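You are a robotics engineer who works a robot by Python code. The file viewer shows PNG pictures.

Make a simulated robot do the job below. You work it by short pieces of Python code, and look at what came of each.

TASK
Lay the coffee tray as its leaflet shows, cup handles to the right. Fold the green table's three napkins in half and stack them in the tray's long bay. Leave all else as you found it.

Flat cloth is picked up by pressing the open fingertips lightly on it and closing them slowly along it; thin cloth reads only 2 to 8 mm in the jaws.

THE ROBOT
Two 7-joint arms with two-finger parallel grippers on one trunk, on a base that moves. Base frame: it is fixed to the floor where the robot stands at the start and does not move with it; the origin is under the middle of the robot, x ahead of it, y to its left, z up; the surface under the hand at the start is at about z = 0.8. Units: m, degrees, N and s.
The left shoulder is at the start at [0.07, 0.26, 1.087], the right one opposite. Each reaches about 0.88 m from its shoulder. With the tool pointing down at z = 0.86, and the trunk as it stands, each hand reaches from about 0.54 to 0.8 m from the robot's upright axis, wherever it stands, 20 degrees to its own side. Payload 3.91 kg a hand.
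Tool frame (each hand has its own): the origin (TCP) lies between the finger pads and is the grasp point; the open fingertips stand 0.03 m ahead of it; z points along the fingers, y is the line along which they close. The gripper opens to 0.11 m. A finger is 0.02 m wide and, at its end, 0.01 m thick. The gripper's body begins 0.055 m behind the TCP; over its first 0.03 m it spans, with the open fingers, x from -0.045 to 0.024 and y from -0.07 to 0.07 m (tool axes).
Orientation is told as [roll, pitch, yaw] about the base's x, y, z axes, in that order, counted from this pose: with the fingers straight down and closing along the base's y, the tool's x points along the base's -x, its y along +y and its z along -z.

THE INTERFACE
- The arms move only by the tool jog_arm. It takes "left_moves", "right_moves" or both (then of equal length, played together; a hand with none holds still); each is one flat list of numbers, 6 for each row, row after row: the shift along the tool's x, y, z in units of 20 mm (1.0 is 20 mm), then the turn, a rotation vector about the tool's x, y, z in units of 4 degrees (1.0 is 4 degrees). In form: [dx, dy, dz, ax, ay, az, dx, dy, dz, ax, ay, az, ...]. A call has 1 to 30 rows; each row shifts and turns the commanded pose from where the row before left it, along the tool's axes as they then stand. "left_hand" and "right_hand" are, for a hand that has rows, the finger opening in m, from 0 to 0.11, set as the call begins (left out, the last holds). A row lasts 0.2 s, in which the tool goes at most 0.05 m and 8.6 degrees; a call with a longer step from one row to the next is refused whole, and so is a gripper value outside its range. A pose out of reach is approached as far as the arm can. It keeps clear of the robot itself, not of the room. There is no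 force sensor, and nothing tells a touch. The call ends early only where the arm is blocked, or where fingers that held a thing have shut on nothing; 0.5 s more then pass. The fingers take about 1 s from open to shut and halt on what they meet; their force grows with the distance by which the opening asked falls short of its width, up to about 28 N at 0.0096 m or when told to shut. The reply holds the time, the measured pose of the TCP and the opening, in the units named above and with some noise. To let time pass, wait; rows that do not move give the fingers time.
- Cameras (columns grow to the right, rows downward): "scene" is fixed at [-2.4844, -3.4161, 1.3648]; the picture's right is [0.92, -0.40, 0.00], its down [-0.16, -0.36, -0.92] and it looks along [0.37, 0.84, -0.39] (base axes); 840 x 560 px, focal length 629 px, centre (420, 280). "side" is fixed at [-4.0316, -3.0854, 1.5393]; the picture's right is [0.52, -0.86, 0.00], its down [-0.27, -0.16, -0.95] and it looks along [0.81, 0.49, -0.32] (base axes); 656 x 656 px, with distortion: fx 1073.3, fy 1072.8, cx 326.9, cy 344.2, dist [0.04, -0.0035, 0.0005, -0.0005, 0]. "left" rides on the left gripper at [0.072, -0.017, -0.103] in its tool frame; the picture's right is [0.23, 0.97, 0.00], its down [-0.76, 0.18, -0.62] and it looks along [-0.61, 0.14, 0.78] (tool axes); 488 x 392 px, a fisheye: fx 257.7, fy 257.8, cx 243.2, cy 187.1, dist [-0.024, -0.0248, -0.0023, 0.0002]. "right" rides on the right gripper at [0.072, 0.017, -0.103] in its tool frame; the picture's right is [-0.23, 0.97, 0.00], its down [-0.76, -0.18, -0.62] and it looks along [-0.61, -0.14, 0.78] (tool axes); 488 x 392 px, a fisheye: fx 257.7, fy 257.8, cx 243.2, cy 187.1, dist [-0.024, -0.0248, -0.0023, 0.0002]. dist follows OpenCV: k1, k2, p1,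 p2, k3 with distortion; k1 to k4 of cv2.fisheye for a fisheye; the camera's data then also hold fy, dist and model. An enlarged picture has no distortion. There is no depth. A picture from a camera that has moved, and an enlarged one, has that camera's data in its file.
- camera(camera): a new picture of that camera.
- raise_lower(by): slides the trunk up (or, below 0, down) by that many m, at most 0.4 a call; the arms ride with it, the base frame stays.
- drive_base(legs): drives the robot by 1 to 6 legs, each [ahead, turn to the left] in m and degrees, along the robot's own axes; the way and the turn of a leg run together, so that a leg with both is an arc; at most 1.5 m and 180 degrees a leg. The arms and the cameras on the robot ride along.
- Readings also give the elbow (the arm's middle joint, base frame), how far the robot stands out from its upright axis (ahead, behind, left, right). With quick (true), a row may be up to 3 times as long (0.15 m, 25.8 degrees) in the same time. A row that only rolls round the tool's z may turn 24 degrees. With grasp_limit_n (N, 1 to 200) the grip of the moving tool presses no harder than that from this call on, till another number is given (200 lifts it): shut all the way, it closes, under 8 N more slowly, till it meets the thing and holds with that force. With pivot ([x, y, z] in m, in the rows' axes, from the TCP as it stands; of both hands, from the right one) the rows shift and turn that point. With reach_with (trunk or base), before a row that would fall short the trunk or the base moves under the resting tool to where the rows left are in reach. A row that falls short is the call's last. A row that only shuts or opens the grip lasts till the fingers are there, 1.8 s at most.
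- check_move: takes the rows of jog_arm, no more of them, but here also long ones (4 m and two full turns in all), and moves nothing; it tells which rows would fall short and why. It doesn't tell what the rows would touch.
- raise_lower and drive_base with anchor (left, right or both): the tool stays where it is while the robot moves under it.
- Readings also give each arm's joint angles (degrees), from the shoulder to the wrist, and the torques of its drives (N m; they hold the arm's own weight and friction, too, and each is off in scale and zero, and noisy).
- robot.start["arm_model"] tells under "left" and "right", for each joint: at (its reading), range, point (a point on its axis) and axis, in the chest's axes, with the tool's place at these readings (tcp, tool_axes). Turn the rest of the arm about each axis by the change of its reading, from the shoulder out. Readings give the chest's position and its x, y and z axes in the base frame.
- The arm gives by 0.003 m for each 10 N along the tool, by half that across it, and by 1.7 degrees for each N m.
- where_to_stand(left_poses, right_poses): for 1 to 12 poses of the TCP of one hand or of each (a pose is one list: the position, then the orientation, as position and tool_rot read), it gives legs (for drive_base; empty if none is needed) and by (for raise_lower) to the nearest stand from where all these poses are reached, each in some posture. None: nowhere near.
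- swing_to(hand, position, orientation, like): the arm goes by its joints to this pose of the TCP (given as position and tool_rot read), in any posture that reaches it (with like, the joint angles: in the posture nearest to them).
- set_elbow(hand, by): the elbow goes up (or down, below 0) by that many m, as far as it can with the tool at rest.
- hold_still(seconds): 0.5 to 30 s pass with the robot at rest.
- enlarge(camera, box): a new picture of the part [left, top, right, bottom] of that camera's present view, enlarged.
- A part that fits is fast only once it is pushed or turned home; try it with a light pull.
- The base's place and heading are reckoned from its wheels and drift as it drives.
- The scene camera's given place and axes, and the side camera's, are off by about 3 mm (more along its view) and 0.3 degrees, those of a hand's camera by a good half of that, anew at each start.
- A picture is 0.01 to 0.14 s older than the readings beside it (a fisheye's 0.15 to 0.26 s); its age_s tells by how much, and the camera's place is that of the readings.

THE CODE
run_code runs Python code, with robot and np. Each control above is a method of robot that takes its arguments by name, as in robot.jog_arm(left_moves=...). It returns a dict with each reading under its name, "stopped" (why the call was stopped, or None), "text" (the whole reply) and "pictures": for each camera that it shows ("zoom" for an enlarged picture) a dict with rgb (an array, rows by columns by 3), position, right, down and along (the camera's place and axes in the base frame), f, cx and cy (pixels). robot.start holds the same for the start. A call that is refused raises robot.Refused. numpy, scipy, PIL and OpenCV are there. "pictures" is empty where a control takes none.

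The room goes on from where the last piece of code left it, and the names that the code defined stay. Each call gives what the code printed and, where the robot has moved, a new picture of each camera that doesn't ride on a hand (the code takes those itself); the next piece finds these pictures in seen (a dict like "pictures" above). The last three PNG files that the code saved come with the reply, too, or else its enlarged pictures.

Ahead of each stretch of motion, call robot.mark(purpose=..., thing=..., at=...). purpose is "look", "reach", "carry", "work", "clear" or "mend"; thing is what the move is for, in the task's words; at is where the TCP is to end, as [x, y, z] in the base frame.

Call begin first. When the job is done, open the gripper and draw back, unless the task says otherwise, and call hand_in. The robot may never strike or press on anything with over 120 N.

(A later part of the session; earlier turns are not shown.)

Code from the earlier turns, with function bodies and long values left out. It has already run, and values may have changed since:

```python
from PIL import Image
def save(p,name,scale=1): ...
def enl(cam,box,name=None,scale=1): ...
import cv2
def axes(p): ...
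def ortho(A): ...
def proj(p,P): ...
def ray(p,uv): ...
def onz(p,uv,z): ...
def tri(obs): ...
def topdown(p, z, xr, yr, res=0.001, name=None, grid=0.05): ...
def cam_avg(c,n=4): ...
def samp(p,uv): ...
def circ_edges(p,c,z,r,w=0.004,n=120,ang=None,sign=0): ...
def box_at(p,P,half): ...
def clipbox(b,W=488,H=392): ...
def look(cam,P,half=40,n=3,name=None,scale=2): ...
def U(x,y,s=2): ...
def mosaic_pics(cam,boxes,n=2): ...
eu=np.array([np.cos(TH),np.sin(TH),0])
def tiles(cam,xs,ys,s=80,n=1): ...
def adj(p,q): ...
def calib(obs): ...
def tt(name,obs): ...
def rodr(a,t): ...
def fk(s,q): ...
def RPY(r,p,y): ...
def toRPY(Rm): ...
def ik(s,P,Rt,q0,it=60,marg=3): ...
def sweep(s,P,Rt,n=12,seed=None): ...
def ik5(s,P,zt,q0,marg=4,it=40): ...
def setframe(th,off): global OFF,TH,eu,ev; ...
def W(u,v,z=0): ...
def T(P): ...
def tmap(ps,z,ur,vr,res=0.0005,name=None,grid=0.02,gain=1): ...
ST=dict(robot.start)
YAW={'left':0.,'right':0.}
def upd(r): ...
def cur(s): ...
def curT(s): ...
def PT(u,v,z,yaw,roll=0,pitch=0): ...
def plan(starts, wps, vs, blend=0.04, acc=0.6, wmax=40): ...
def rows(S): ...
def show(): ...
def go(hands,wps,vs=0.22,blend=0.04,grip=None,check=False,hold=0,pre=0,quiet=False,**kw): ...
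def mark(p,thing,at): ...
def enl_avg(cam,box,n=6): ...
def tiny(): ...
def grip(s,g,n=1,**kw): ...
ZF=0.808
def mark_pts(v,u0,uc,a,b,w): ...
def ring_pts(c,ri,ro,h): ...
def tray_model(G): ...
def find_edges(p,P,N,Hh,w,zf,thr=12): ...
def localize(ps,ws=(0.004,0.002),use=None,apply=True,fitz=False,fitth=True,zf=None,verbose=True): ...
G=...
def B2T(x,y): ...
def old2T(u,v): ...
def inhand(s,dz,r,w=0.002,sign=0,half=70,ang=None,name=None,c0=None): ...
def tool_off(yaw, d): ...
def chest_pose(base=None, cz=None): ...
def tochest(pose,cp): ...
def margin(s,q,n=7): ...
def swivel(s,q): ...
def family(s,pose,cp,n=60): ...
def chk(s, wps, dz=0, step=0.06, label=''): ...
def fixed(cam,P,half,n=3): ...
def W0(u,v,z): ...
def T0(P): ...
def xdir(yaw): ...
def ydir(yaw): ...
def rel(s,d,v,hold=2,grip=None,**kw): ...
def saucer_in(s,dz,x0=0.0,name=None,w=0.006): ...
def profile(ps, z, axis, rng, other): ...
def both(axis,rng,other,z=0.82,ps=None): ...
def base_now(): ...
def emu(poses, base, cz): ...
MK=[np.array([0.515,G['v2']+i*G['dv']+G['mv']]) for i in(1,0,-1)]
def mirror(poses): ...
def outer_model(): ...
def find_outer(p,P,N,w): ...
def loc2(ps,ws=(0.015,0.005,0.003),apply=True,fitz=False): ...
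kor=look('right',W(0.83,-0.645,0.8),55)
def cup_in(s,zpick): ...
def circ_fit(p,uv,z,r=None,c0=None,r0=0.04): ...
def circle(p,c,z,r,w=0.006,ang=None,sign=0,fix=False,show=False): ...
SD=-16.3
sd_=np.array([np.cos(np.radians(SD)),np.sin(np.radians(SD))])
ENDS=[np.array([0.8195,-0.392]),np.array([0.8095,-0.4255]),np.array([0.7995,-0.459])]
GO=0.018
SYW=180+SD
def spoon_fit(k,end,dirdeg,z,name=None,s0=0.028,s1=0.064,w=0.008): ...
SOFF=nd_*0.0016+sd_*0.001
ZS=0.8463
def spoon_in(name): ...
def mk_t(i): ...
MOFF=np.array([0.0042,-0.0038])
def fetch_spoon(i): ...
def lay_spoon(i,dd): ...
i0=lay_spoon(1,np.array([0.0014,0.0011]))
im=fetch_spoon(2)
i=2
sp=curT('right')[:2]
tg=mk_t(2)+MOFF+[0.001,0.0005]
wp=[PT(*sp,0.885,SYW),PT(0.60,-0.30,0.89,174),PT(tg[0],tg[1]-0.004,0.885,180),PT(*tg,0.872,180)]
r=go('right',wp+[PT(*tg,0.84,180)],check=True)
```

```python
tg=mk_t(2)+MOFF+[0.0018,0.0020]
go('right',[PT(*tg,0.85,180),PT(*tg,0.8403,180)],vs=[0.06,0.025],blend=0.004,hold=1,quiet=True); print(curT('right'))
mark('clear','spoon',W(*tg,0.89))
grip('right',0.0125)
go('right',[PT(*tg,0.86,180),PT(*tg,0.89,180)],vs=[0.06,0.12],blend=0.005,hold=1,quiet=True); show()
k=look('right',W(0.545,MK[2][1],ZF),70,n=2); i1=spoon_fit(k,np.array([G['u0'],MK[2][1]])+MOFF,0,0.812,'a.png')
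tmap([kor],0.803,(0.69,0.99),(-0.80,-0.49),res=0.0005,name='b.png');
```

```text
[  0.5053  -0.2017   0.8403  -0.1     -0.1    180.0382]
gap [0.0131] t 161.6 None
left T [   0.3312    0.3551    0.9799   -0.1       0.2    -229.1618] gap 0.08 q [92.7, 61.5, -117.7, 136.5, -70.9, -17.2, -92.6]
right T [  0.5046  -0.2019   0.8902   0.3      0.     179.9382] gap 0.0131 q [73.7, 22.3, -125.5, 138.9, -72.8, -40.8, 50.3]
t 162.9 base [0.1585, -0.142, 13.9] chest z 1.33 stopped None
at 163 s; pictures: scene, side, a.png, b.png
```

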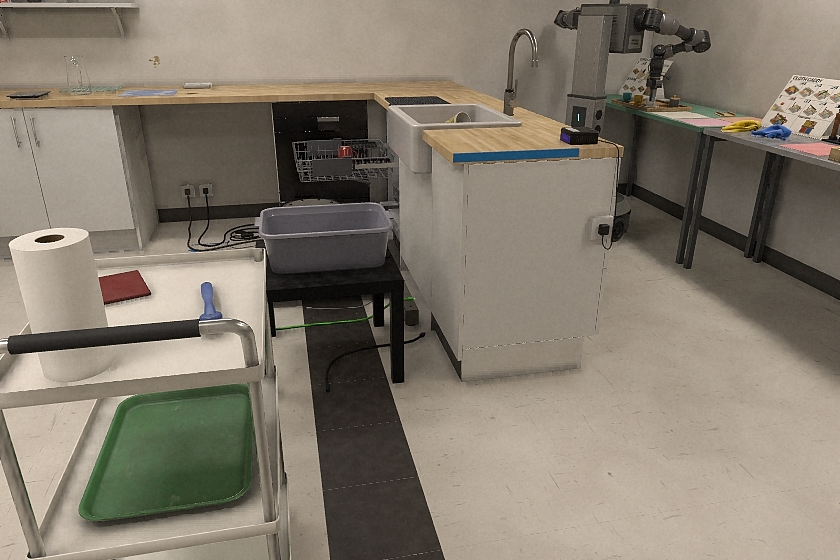

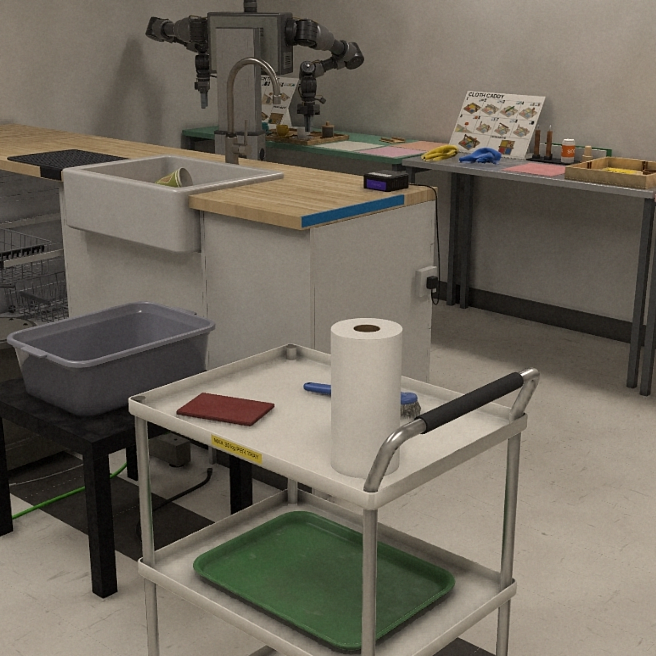

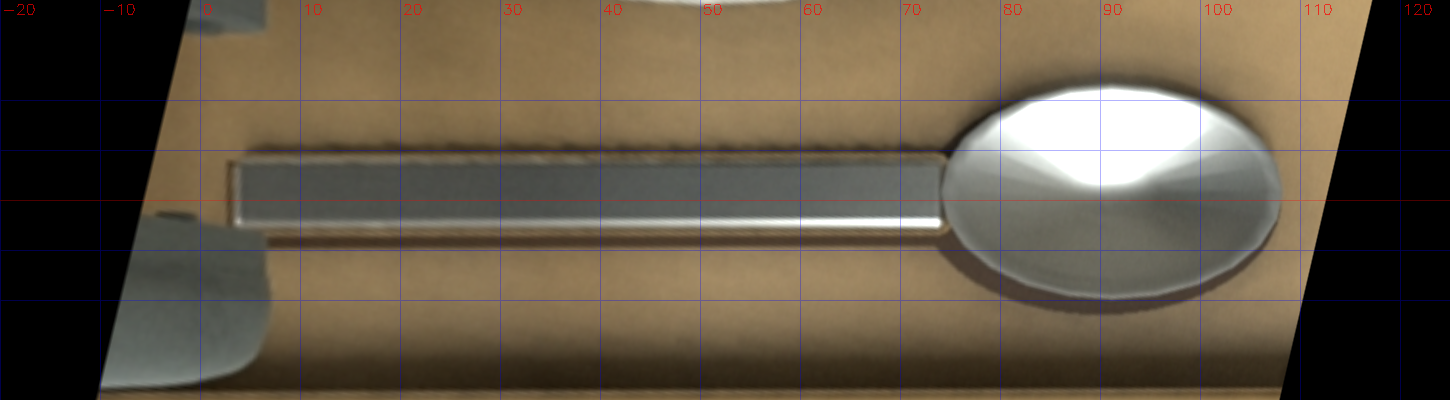

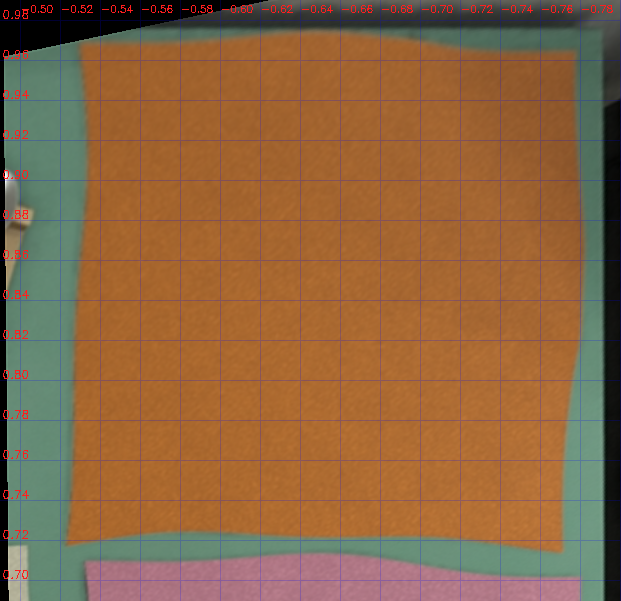

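```python
def pair(cu,cv,z,ang=0,half=0.105,tilt=0,dzl=0,dzr=0,ly=-270,ry=90):
    # cu,cv,z: midpoint of the FINGERTIPS; ang: turn of the pair; tilt>0: fingers point toward the robot (wrists lean away)
    a=np.radians(ang); f=np.array([np.cos(a),np.sin(a),0]); l=np.array([-f[1],f[0],0]); t=np.radians(tilt)
    back=f*np.sin(t)+np.array([0,0,np.cos(t)]); out=[]
    for sg,yaw,dz in((1,ly,dzl),(-1,ry,dzr)):
        P=np.array([cu,cv,z+dz])+l*half*sg+back*0.03
        roll=tilt*np.sign(np.sin(np.radians(yaw)))
        out.append(PT(*P,yaw+ang,roll=roll))
    return np.concatenate(out)
w=pair(0.7,0,0.81,tilt=20); print(T(w[:3]),RPY(*w[3:6])[:,2]@eu,RPY(*w[9:12])[:,2]@eu)
def chk2(wps,base=None,cz=None,label=''):
    L=[w[:6] for w in wps]; R=[w[6:] for w in wps]
    if base is not None: cz=cz or ST['chest position'][2]; L=emu(L,base,cz); R=emu(R,base,cz)
    pts=[np.r_[cur('left'),cur('right')]]+[np.r_[a,b] for a,b in zip(L,R)]; S=[pts[0]]; lab=[]
    for a,b in zip(pts[:-1],pts[1:]):
        n=int(np.ceil(max(np.abs(b-a)[[3,4,5,9,10,11]].max()/60,1)))
        for k in range(1,n+1): S.append(a+(b-a)*k/n)
        lab.append(len(S)-1)
    S=np.array(S); r=robot.check_move(left_moves=rows(S[:,:6]),right_moves=rows(S[:,6:])); print(label,lab,r['text']); return r
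b0=base_now(); print(b0)
CR=np.array([0.591,-0.3765]); BAY=np.array([0.6865,0.0775])
chk2([pair(*CR,0.88),pair(*CR,0.80),pair(*CR,0.9),pair(CR[0]+0.03,CR[1]+0.02,1.03)],(b0[0],b0[1],-30),label='cream pick')
for psi in(5,10,15):
  for tl in(0,20):
    chk2([pair(0.66,-0.03,1.03,30),pair(0.63,BAY[1],0.95),pair(0.63,BAY[1],0.90),pair(0.725,BAY[1],0.815,tilt=tl),pair(0.76,BAY[1],0.86,tilt=tl)],(b0[0],b0[1],psi),label='bay psi %d tilt %d'%(psi,tl))
```

```text
[0.7103 0.105  0.8382] -0.34202014332566866 -0.34202014332566866
(np.float64(0.18798884251777997), np.float64(-0.11599448889679888), np.float64(25.11866314067182))
cream pick [1, 2, 3, 4] every row is in reach
bay psi 5 tilt 0 [1, 2, 3, 4, 5] every row is in reach
bay psi 5 tilt 20 [1, 2, 3, 4, 5] left hand would fall short: row 5 (row 5: joint 3 at its end (1 is at the shoulder); short by 0.039 m and 0.0 degrees; another posture of the arm reaches the last pose; with reach_with the robot looks for a place from which the rows are in reach)
right hand would fall short: row 4, 5 (row 4: joint 2, 3 at its end (1 is at the shoulder); short by 0.033 m and 5.0 degrees; no clear posture reaches the last pose from here; it does with the base 0.1 m ahead and 0.0 to the left; it does with the tool turned by [5.0, -30.0, 0.0] degrees about the base axes; with reach_with the robot looks for a place from which the rows are in reach)
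bay psi 10 tilt 0 [1, 2, 3, 4, 5] every row is in reach
bay psi 10 tilt 20 [1, 2, 3, 4, 5] left hand would fall short: row 4, 5 (row 4: joint 3 at its end (1 is at the shoulder); short by 0.012 m and 2.0 degrees; another posture of the arm reaches the last pose; with reach_with the robot looks for a place from which the rows are in reach)
right hand would fall short: row 4, 5 (row 4: joint 3 at its end (1 is at the shoulder); short by 0.013 m and 2.0 degrees; another posture of the arm reaches the last pose; with reach_with the robot looks for a place from which the rows are in reach)
bay psi 15 tilt 0 [1, 2, 3, 4, 5] every row is in reach
bay psi 15 tilt 20 [1, 2, 3, 4, 5] left hand would fall short: row 4, 5 (row 4: joint 3 at its end (1 is at the shoulder); short by 0.026 m and 4.0 degrees; the last pose is in reach with the trunk moved by -0.05 m; with reach_with the robot looks for a place from which the rows are in reach)
right hand would fall short: row 5 (row 5: joint 3 at its end (1 is at the shoulder); short by 0.016 m and 0.0 degrees; another posture of the arm reaches the last pose; with reach_with the robot looks for a place from which the rows are in reach)
at 163 s; pictures: scene, side
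```

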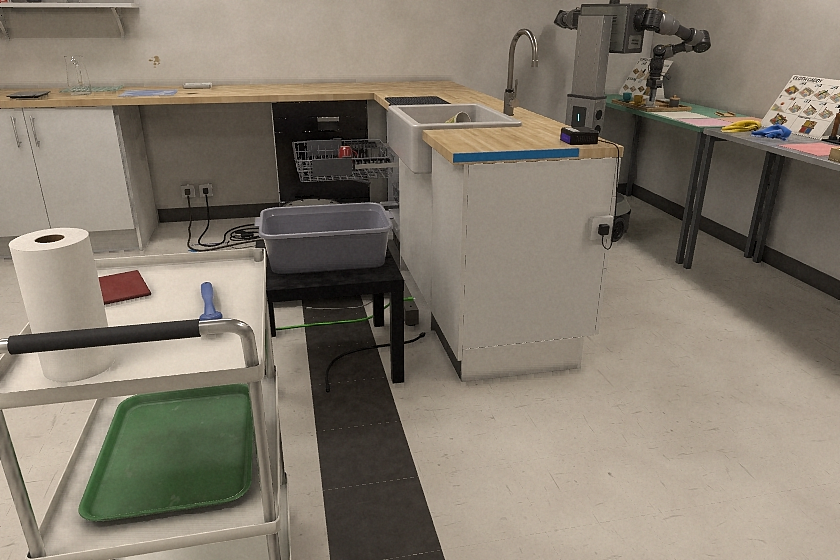

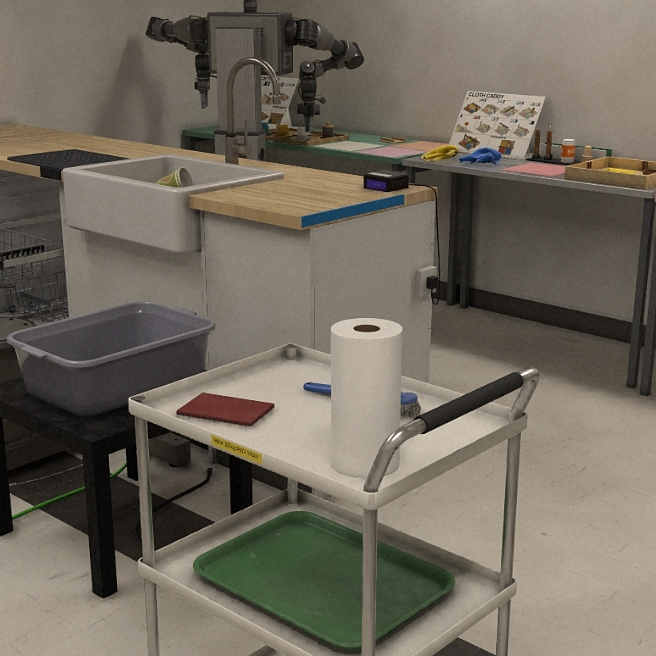

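```python
def drive(legs):
    r=robot.drive_base(legs=[[float(a),float(b)] for a,b in legs]); d=sum(b for a,b in legs); YAW['left']+=d; YAW['right']+=d; upd(r)
    if r['stopped']: print(r['text'])
    return r
mark('reach','cream napkin',W(CR[0],CR[1],0.832))
drive([[0.06,-55]]); print(base_now()); show()
c=np.r_[cur('left'),cur('right')]
mid=np.r_[PT(0.64,-0.18,0.98,-275),PT(0.54,-0.47,0.92,105)]
wp=[mid,np.r_[PT(CR[0],CR[1]+0.105,0.965,-270),PT(CR[0],CR[1]-0.105,0.92,90)],pair(*CR,0.885)]
r=go(['left','right'],wp,check=True)
if 'every row' in r['text']:
    go(['left','right'],wp,vs=[0.2,0.2,0.12],blend=[0.05,0.03,0],hold=2,grip=0.06)
    pl=cam_avg('left',1); pr=cam_avg('right',1)
    Image.fromarray(np.hstack([pl['rgb'],pr['rgb']]).astype(np.uint8)).save('a.png')
```

```text
(np.float64(0.2453555216244286), np.float64(-0.1171408432376547), np.float64(-27.864130025842552))
left T [   0.7078    0.0518    0.9802   -0.1       0.2    -282.1618] gap 0.08 q [92.7, 61.5, -117.6, 136.5, -71.0, -17.1, -92.5]
right T [  0.3675  -0.4216   0.8897   0.3      0.     127.0382] gap 0.0131 q [73.6, 22.3, -125.4, 138.8, -72.7, -40.8, 50.2]
t 165.8 base [0.2152, -0.1531, -39.4] chest z 1.33 stopped None
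11 rows: every row is in reach
left T [   0.591    -0.2719    0.9149    0.2       0.1    -270.1618] gap 0.0602 q [83.2, -0.2, -115.0, 106.6, -67.6, -13.4, -46.8]
right T [ 0.5907 -0.4821  0.9144 -0.2    -0.1    90.1382] gap 0.0598 q [82.4, 21.4, -110.6, 99.5, -67.8, -10.8, 49.3]
t 168.7 base [0.2152, -0.153, -39.4] chest z 1.3307 stopped None
at 169 s; pictures: scene, side, a.png
```

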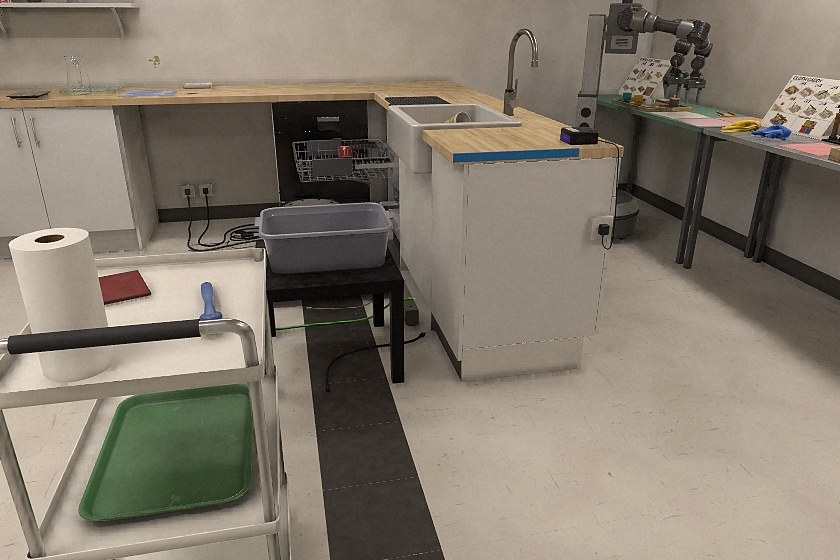

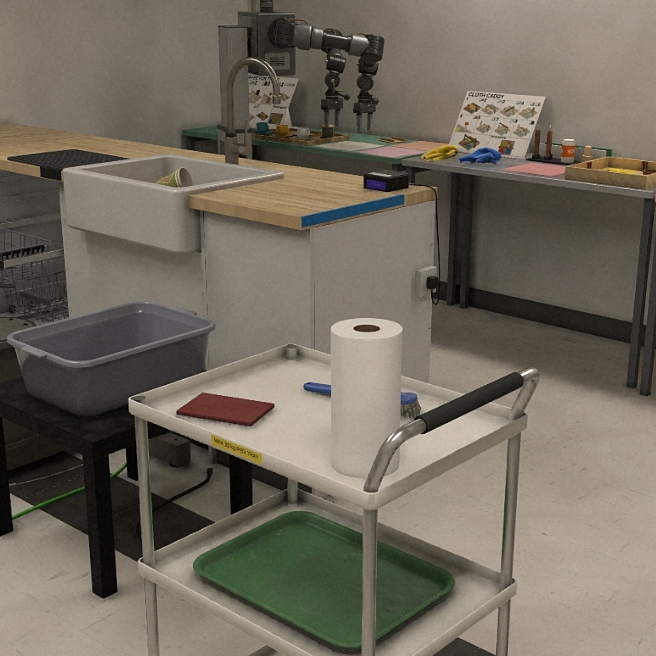

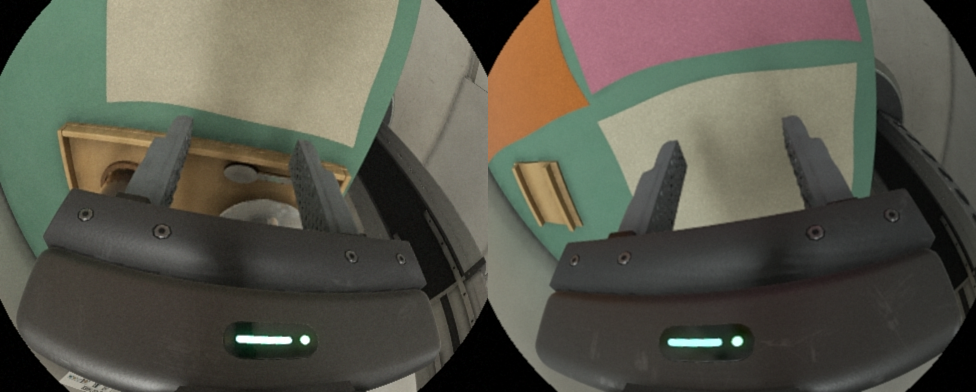

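```python
vl=[look('left',W(u,v,0.803),55,n=2) for u,v in[(0.48,-0.26),(0.70,-0.26),(0.59,-0.26),(0.48,-0.35),(0.70,-0.35)]]
vr=[look('right',W(u,v,0.803),55,n=2) for u,v in[(0.48,-0.49),(0.70,-0.49),(0.59,-0.49),(0.48,-0.41),(0.70,-0.41)]]
loc2(vl+[look('left',W(0.76,-0.2,0.81),40)])
print(curT('left'),curT('right'))
i1=tmap(vl+[pl],0.8025,(0.44,0.74),(-0.375,-0.2),res=0.0004,name='a.png',grid=0.01); a=np.array(Image.open('a.png'))
i2=tmap(vr+[pr],0.804,(0.44,0.74),(-0.55,-0.375),res=0.0004,name='a.png',grid=0.01); b=np.array(Image.open('a.png'))
Image.fromarray(np.hstack([a,b])).save('a.png')
```

```text
loc2: shift [-0.0016  0.0027] dth 1.33 dz 0.0000 n_u 12 n_v 36 med 0.00008
[   0.5862   -0.2738    0.9149    0.2       0.1    -271.4888] [ 0.581  -0.484   0.9144 -0.2    -0.1    88.8112]
at 169 s; pictures: a.png
```

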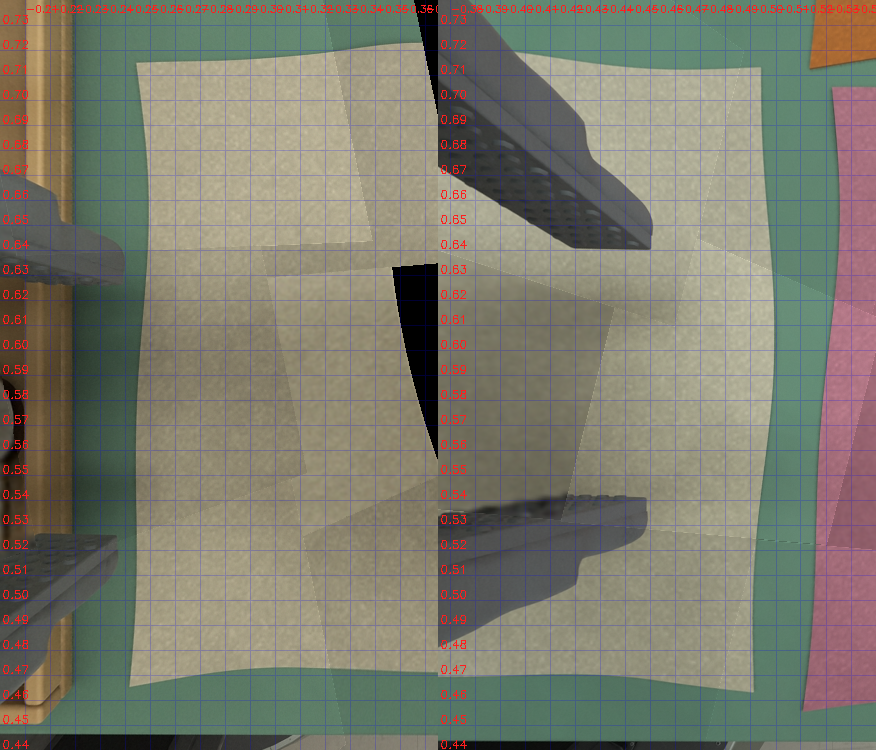

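```python
CR=np.array([0.5914,-0.381]); HF=0.107
go(['left','right'],[pair(*CR,0.83,-0.3,HF),pair(*CR,0.808,-0.3,HF)],vs=[0.1,0.05],blend=0.01,hold=1)
print(ST['left_joint torques'],ST['right_joint torques'])
a=fixed('side',W0(0.591,-0.381,0.82),34,4); save(a,'a.png',2)
```

```text
left T [   0.5918   -0.2735    0.838    -0.1       0.     -270.0888] gap 0.0602 q [75.4, -1.1, -120.8, 95.7, -61.0, -17.5, -54.7]
right T [ 0.5908 -0.4883  0.8383 -0.1     0.     89.4112] gap 0.0598 q [75.3, 18.2, -114.5, 86.9, -60.1, -12.5, 39.9]
t 170.6 base [0.2152, -0.153, -39.4] chest z 1.3297 stopped None
[19.92, 0.86, 6.28, 1.98, 0.26, 0.05, -0.05] [20.69, 0.08, 6.41, 2.14, -0.22, -0.13, 0.07]
at 171 s; pictures: scene, side, a.png
```

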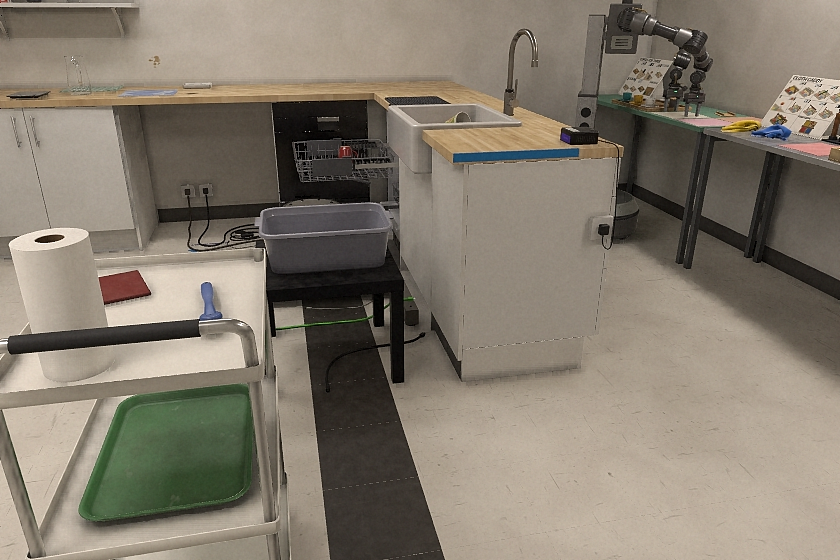

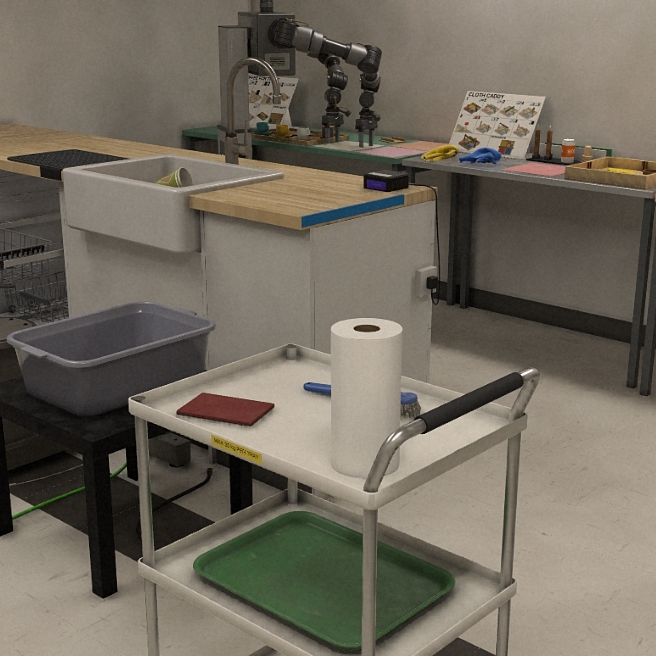

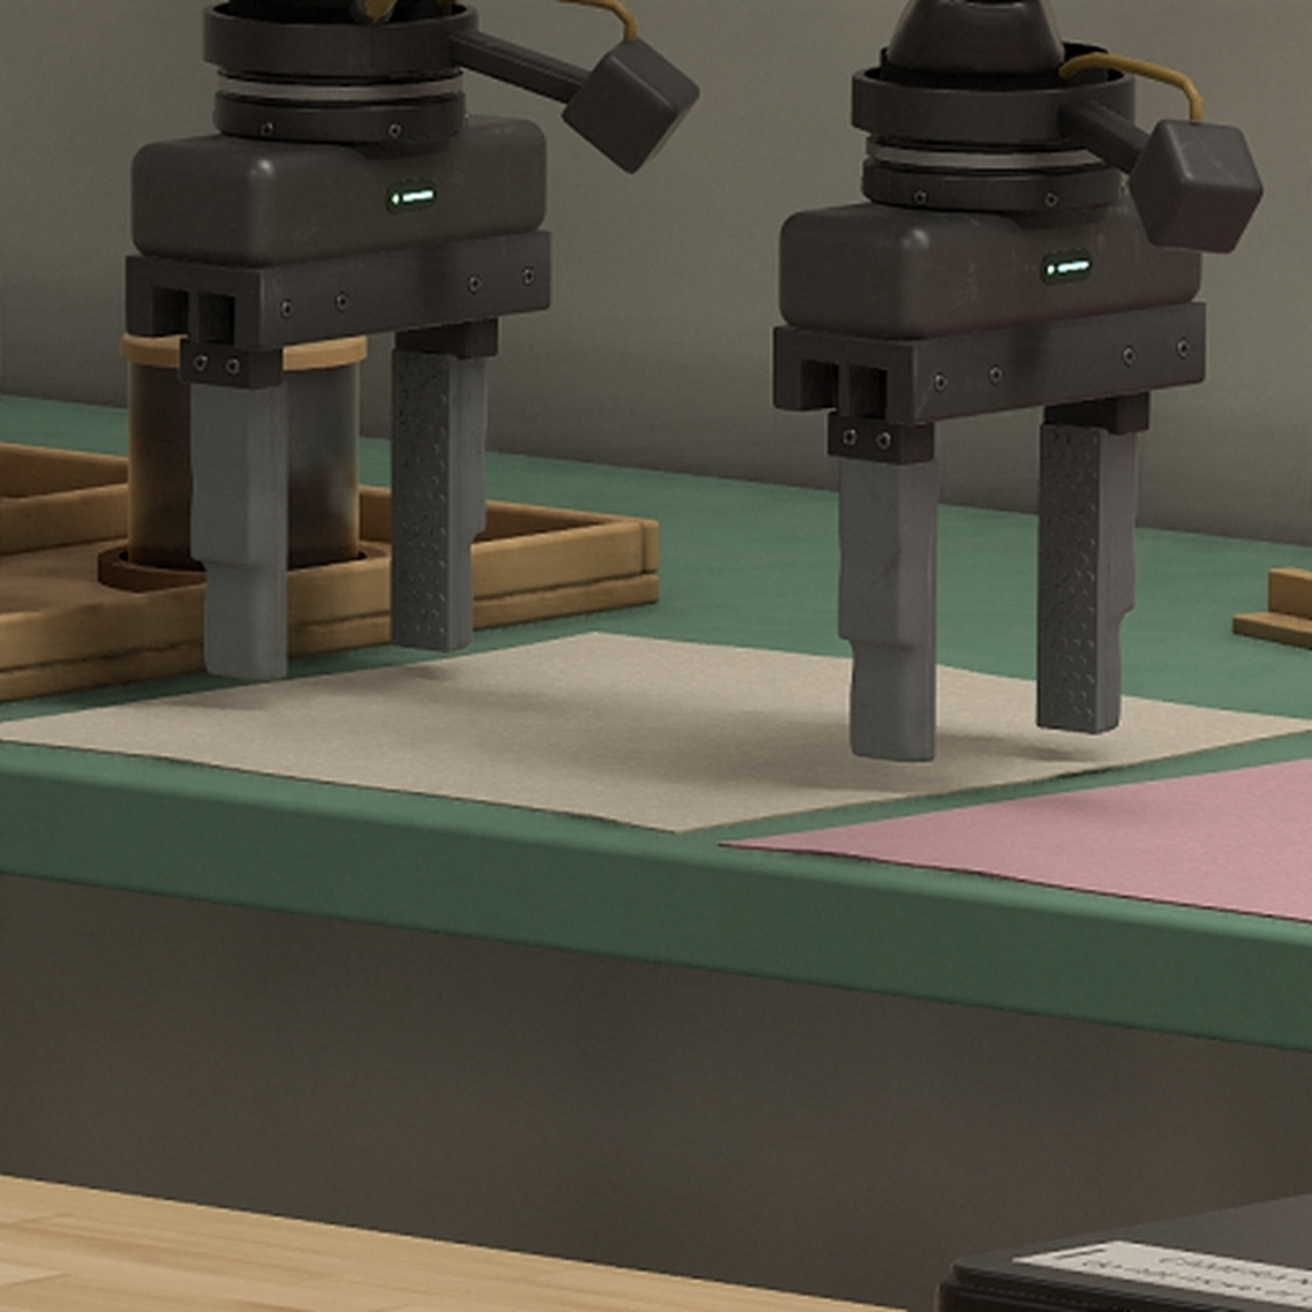

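```python
B=['left','right']
tq0=[np.array(ST[s+'_joint torques']) for s in B]
go(B,[pair(*CR,0.7998,-0.3,HF)],vs=0.015,hold=1)
print([np.array(ST[s+'_joint torques'])-t for s,t in zip(B,tq0)])
a=fixed('side',W0(0.591,-0.381,0.82),34,2); Image.fromarray(a['rgb'][200:450].astype(np.uint8)).resize((1312,500)).save('a.png')
```

```text
left T [   0.5922   -0.274     0.8315   -0.1       0.     -270.0888] gap 0.0602 q [74.7, -1.2, -121.2, 94.3, -60.3, -17.6, -55.8]
right T [ 0.5908 -0.4873  0.8318  0.2    -0.1    89.9112] gap 0.0595 q [74.5, 17.6, -114.8, 85.4, -59.6, -12.1, 38.6]
t 171.7 base [0.2152, -0.153, -39.4] chest z 1.3299 stopped None
[array([-2.56, -0.06, -0.15, -0.7 ,  0.22, -0.04,  0.06]), array([-2.43, -0.24, -0.61, -0.77,  0.23, -0.07, -0.02])]
at 172 s; pictures: scene, side, a.png
```

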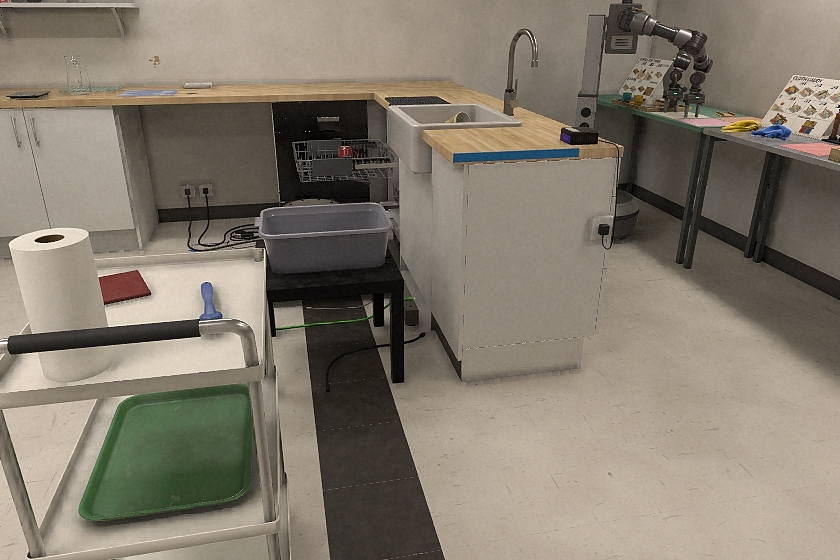

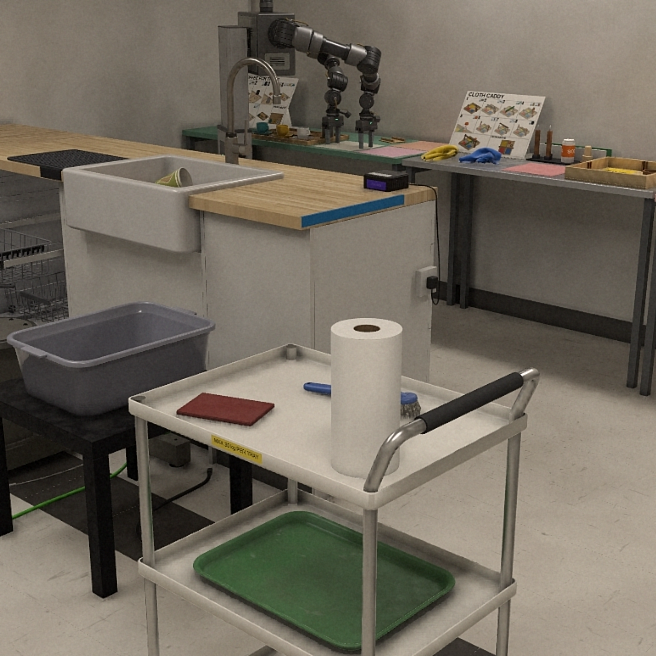

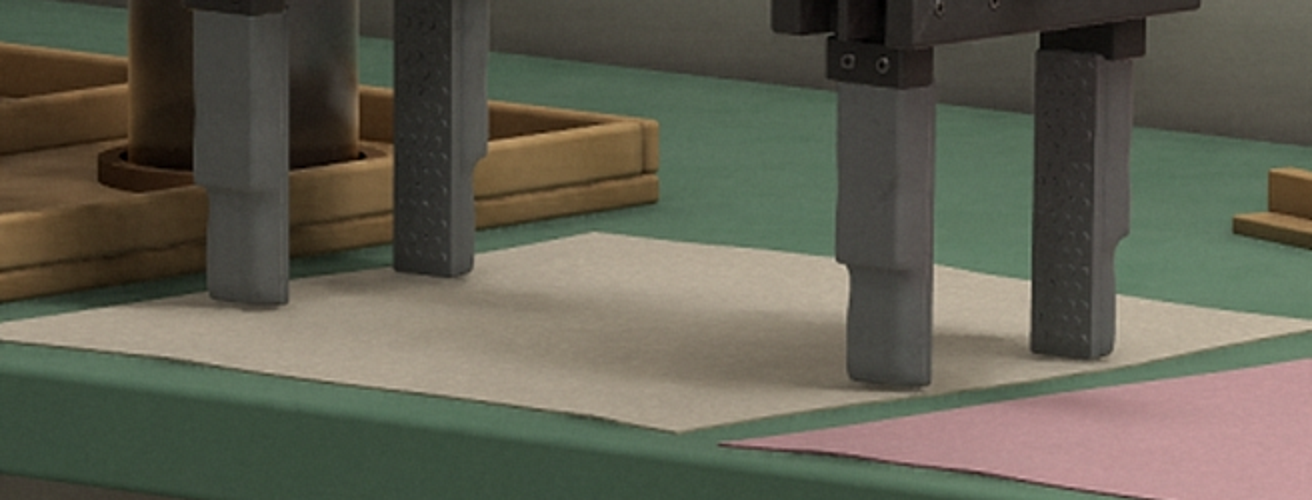

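```python
mark('work','cream napkin',W(*CR,0.8315))
def view2(name,c,half=34,rows_=(130,480),cams=('side',)):
    ims=[]
    for cam in cams:
        a=fixed(cam,W0(*c),half if cam=='side' else half*0.75,2)['rgb']
        ims.append(cv2.resize(a[rows_[0]:rows_[1]] if cam=='side' else a[int(rows_[0]*0.8):int(rows_[1]*0.9)],None,fx=1200/a.shape[1],fy=1200/a.shape[1],interpolation=cv2.INTER_CUBIC))
    Image.fromarray(np.clip(np.vstack(ims),0,255).astype(np.uint8)).save(name)
def hands(name,s=1.3):
    im=np.hstack([robot.camera(camera=c)['pictures'][c]['rgb'][:260] for c in B]); Image.fromarray(im.astype(np.uint8)).resize((int(976*s),int(260*s)),Image.LANCZOS).save(name)
grip(B,0.035,grasp_limit_n=15); show()
view2('a.png',(0.591,-0.381,0.82),rows_=(230,450)); hands('b.png')
```

```text
gap [0.0342, 0.0349] t 173.7 None
left T [   0.5918   -0.2743    0.8314    0.        0.     -270.1888] gap 0.0342 q [74.7, -1.2, -121.2, 94.4, -60.3, -17.6, -55.8]
right T [ 0.5914 -0.4874  0.8317 -0.1     0.     90.0112] gap 0.0349 q [74.5, 17.7, -114.7, 85.6, -59.5, -12.6, 38.6]
t 173.7 base [0.2152, -0.153, -39.4] chest z 1.3297 stopped None
at 174 s; pictures: scene, side, a.png, b.png
```

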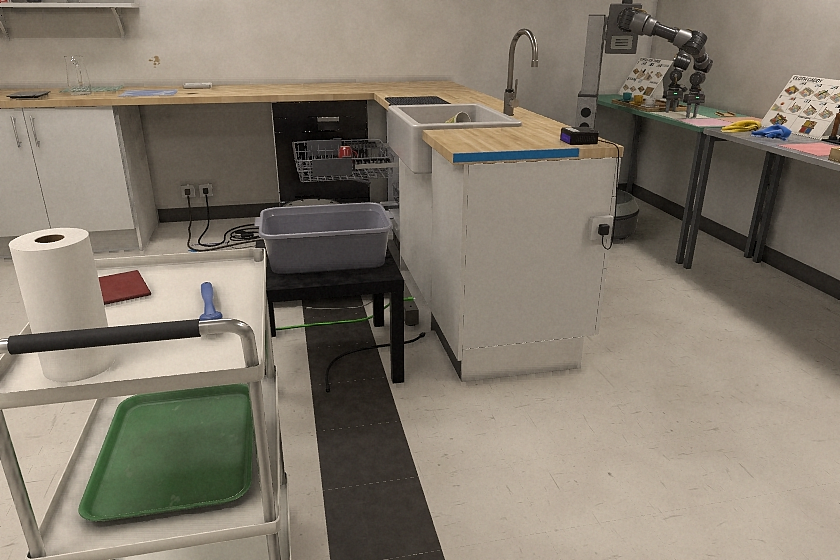

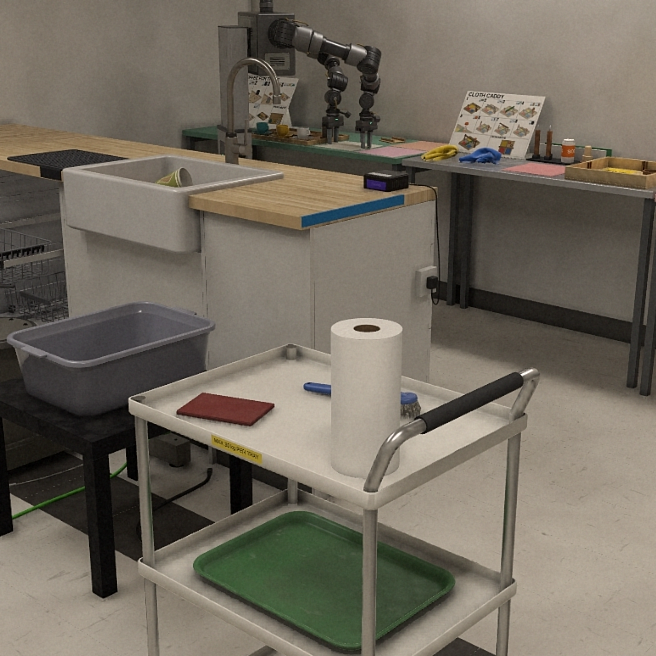

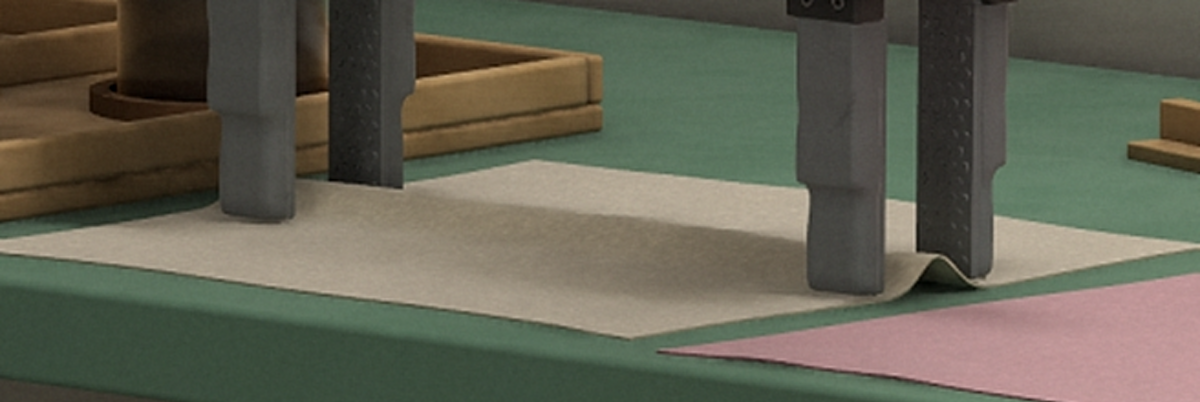

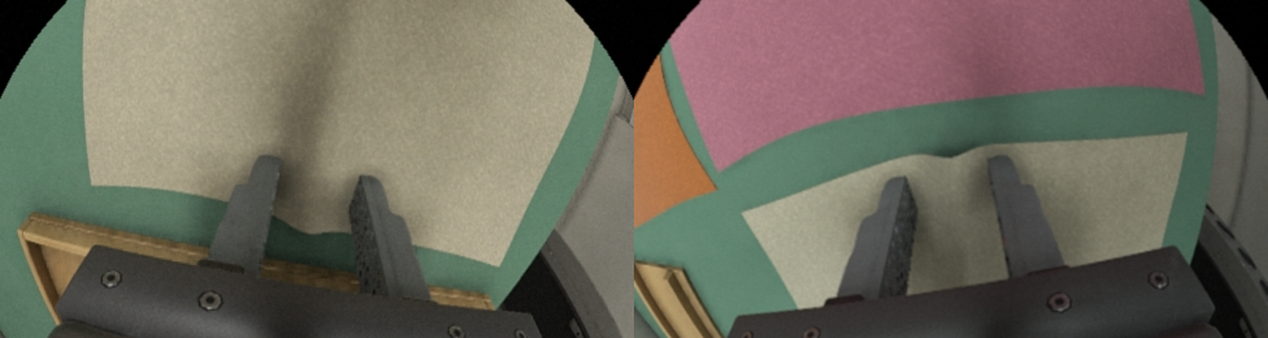

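```python
grip(B,0.0,grasp_limit_n=15); show()
view2('a.png',(0.591,-0.381,0.82),rows_=(230,450))
vl=[look('left',W(u,v,0.803),55,n=1) for u,v in[(0.50,-0.27),(0.68,-0.27),(0.59,-0.28)]]; vr=[look('right',W(u,v,0.803),55,n=1) for u,v in[(0.50,-0.49),(0.68,-0.49),(0.59,-0.49)]]
pl=cam_avg('left',1); pr=cam_avg('right',1)
tmap(vl+[pl],0.8025,(0.44,0.74),(-0.375,-0.2),res=0.0005,name='b.png',grid=0.02); a=np.array(Image.open('b.png'))
tmap(vr+[pr],0.804,(0.44,0.74),(-0.55,-0.375),res=0.0005,name='b.png',grid=0.02); b=np.array(Image.open('b.png'))
Image.fromarray(np.hstack([a,b])).save('b.png')
```

```text
gap [0.0022, 0.0022] t 176.1 None
left T [   0.5918   -0.2742    0.8314   -0.1       0.1    -270.1888] gap 0.0022 q [74.6, -1.2, -121.2, 94.4, -60.2, -17.7, -55.9]
right T [ 0.5898 -0.4872  0.8317  0.3     0.2    90.1112] gap 0.0022 q [74.5, 17.6, -114.7, 85.6, -59.9, -12.5, 38.7]
t 176.1 base [0.2151, -0.153, -39.4] chest z 1.3297 stopped None
at 176 s; pictures: scene, side, a.png, b.png
```

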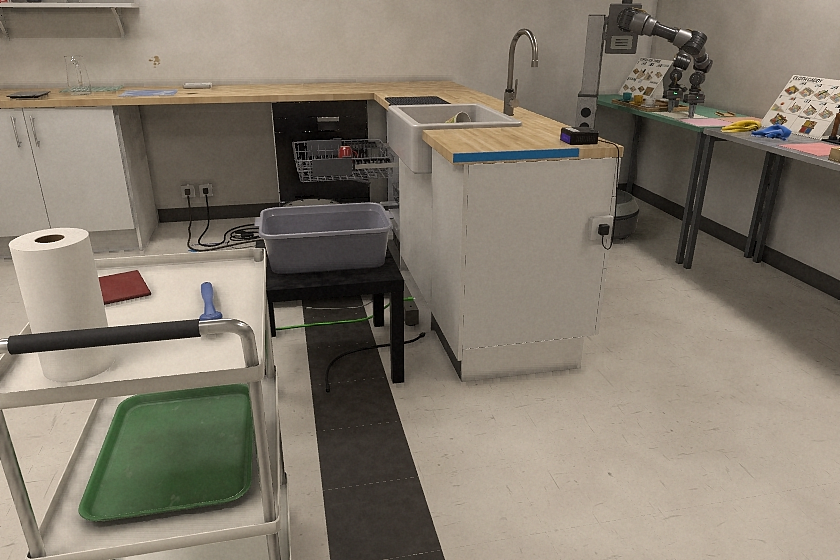

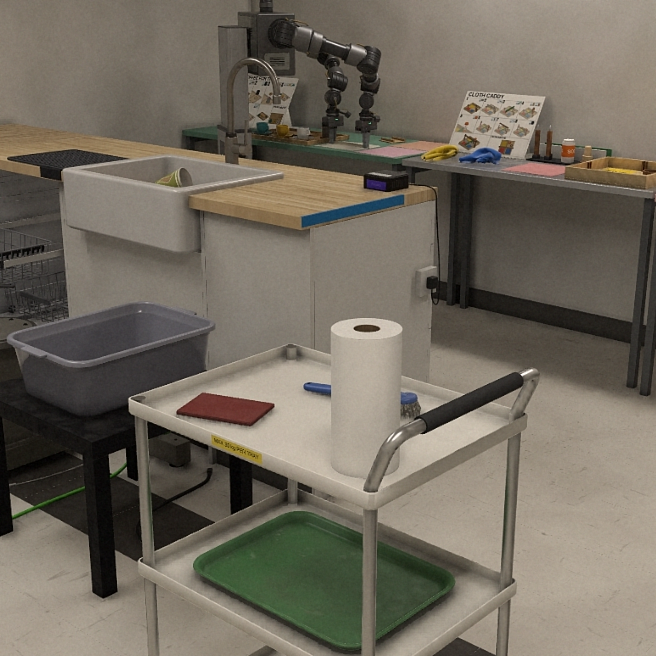

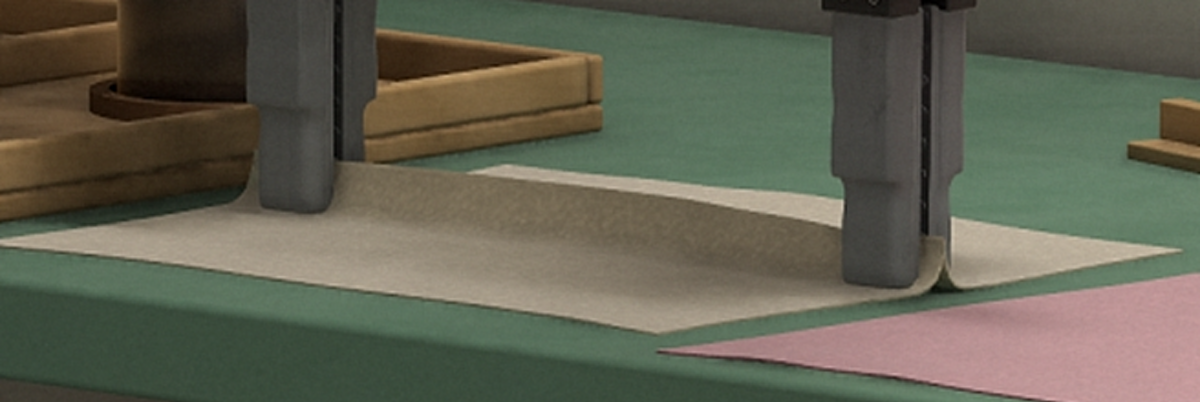

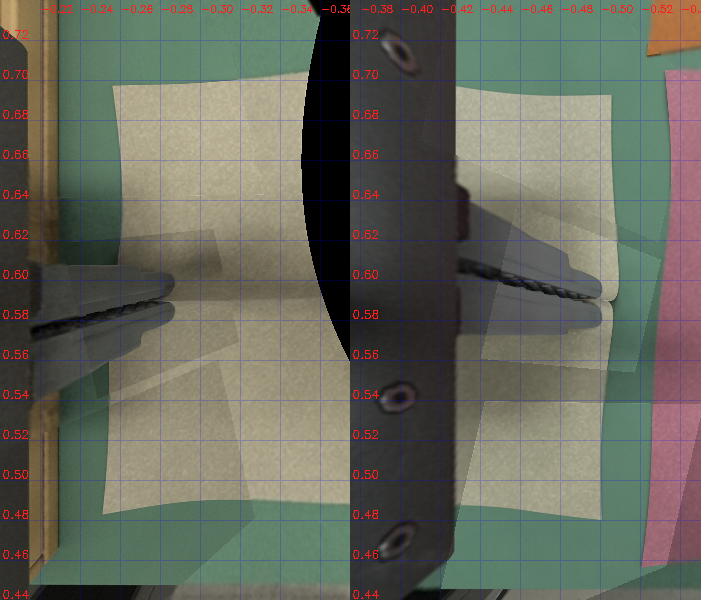

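```python
mark('carry','cream napkin',W(0.73,BAY[1],0.845))
wp=[pair(*CR,0.86,-0.3,HF),pair(CR[0],CR[1],0.93,-0.3,HF),pair(CR[0]+0.04,CR[1]+0.01,1.035,-0.3,HF)]
r=go(B,wp,check=True)
if 'every row' in r['text']:
    go(B,wp,vs=[0.06,0.08,0.12],blend=[0.01,0.03,0],hold=2)
    view2('a.png',(0.63,-0.37,0.97),rows_=(130,500),cams=('side','scene')); hands('b.png')
```

```text
8 rows: every row is in reach
left T [   0.6319   -0.2654    1.0641   -0.1      -0.3    -270.1888] gap 0.0022 q [103.8, 6.5, -108.3, 116.6, -69.3, 5.1, -42.3]
right T [ 0.6321 -0.4792  1.0633  0.1     0.     89.5112] gap 0.0022 q [103.0, 16.5, -111.8, 99.8, -70.3, 9.3, 53.8]
t 179.6 base [0.2152, -0.153, -39.4] chest z 1.3301 stopped None
at 180 s; pictures: scene, side, a.png, b.png
```

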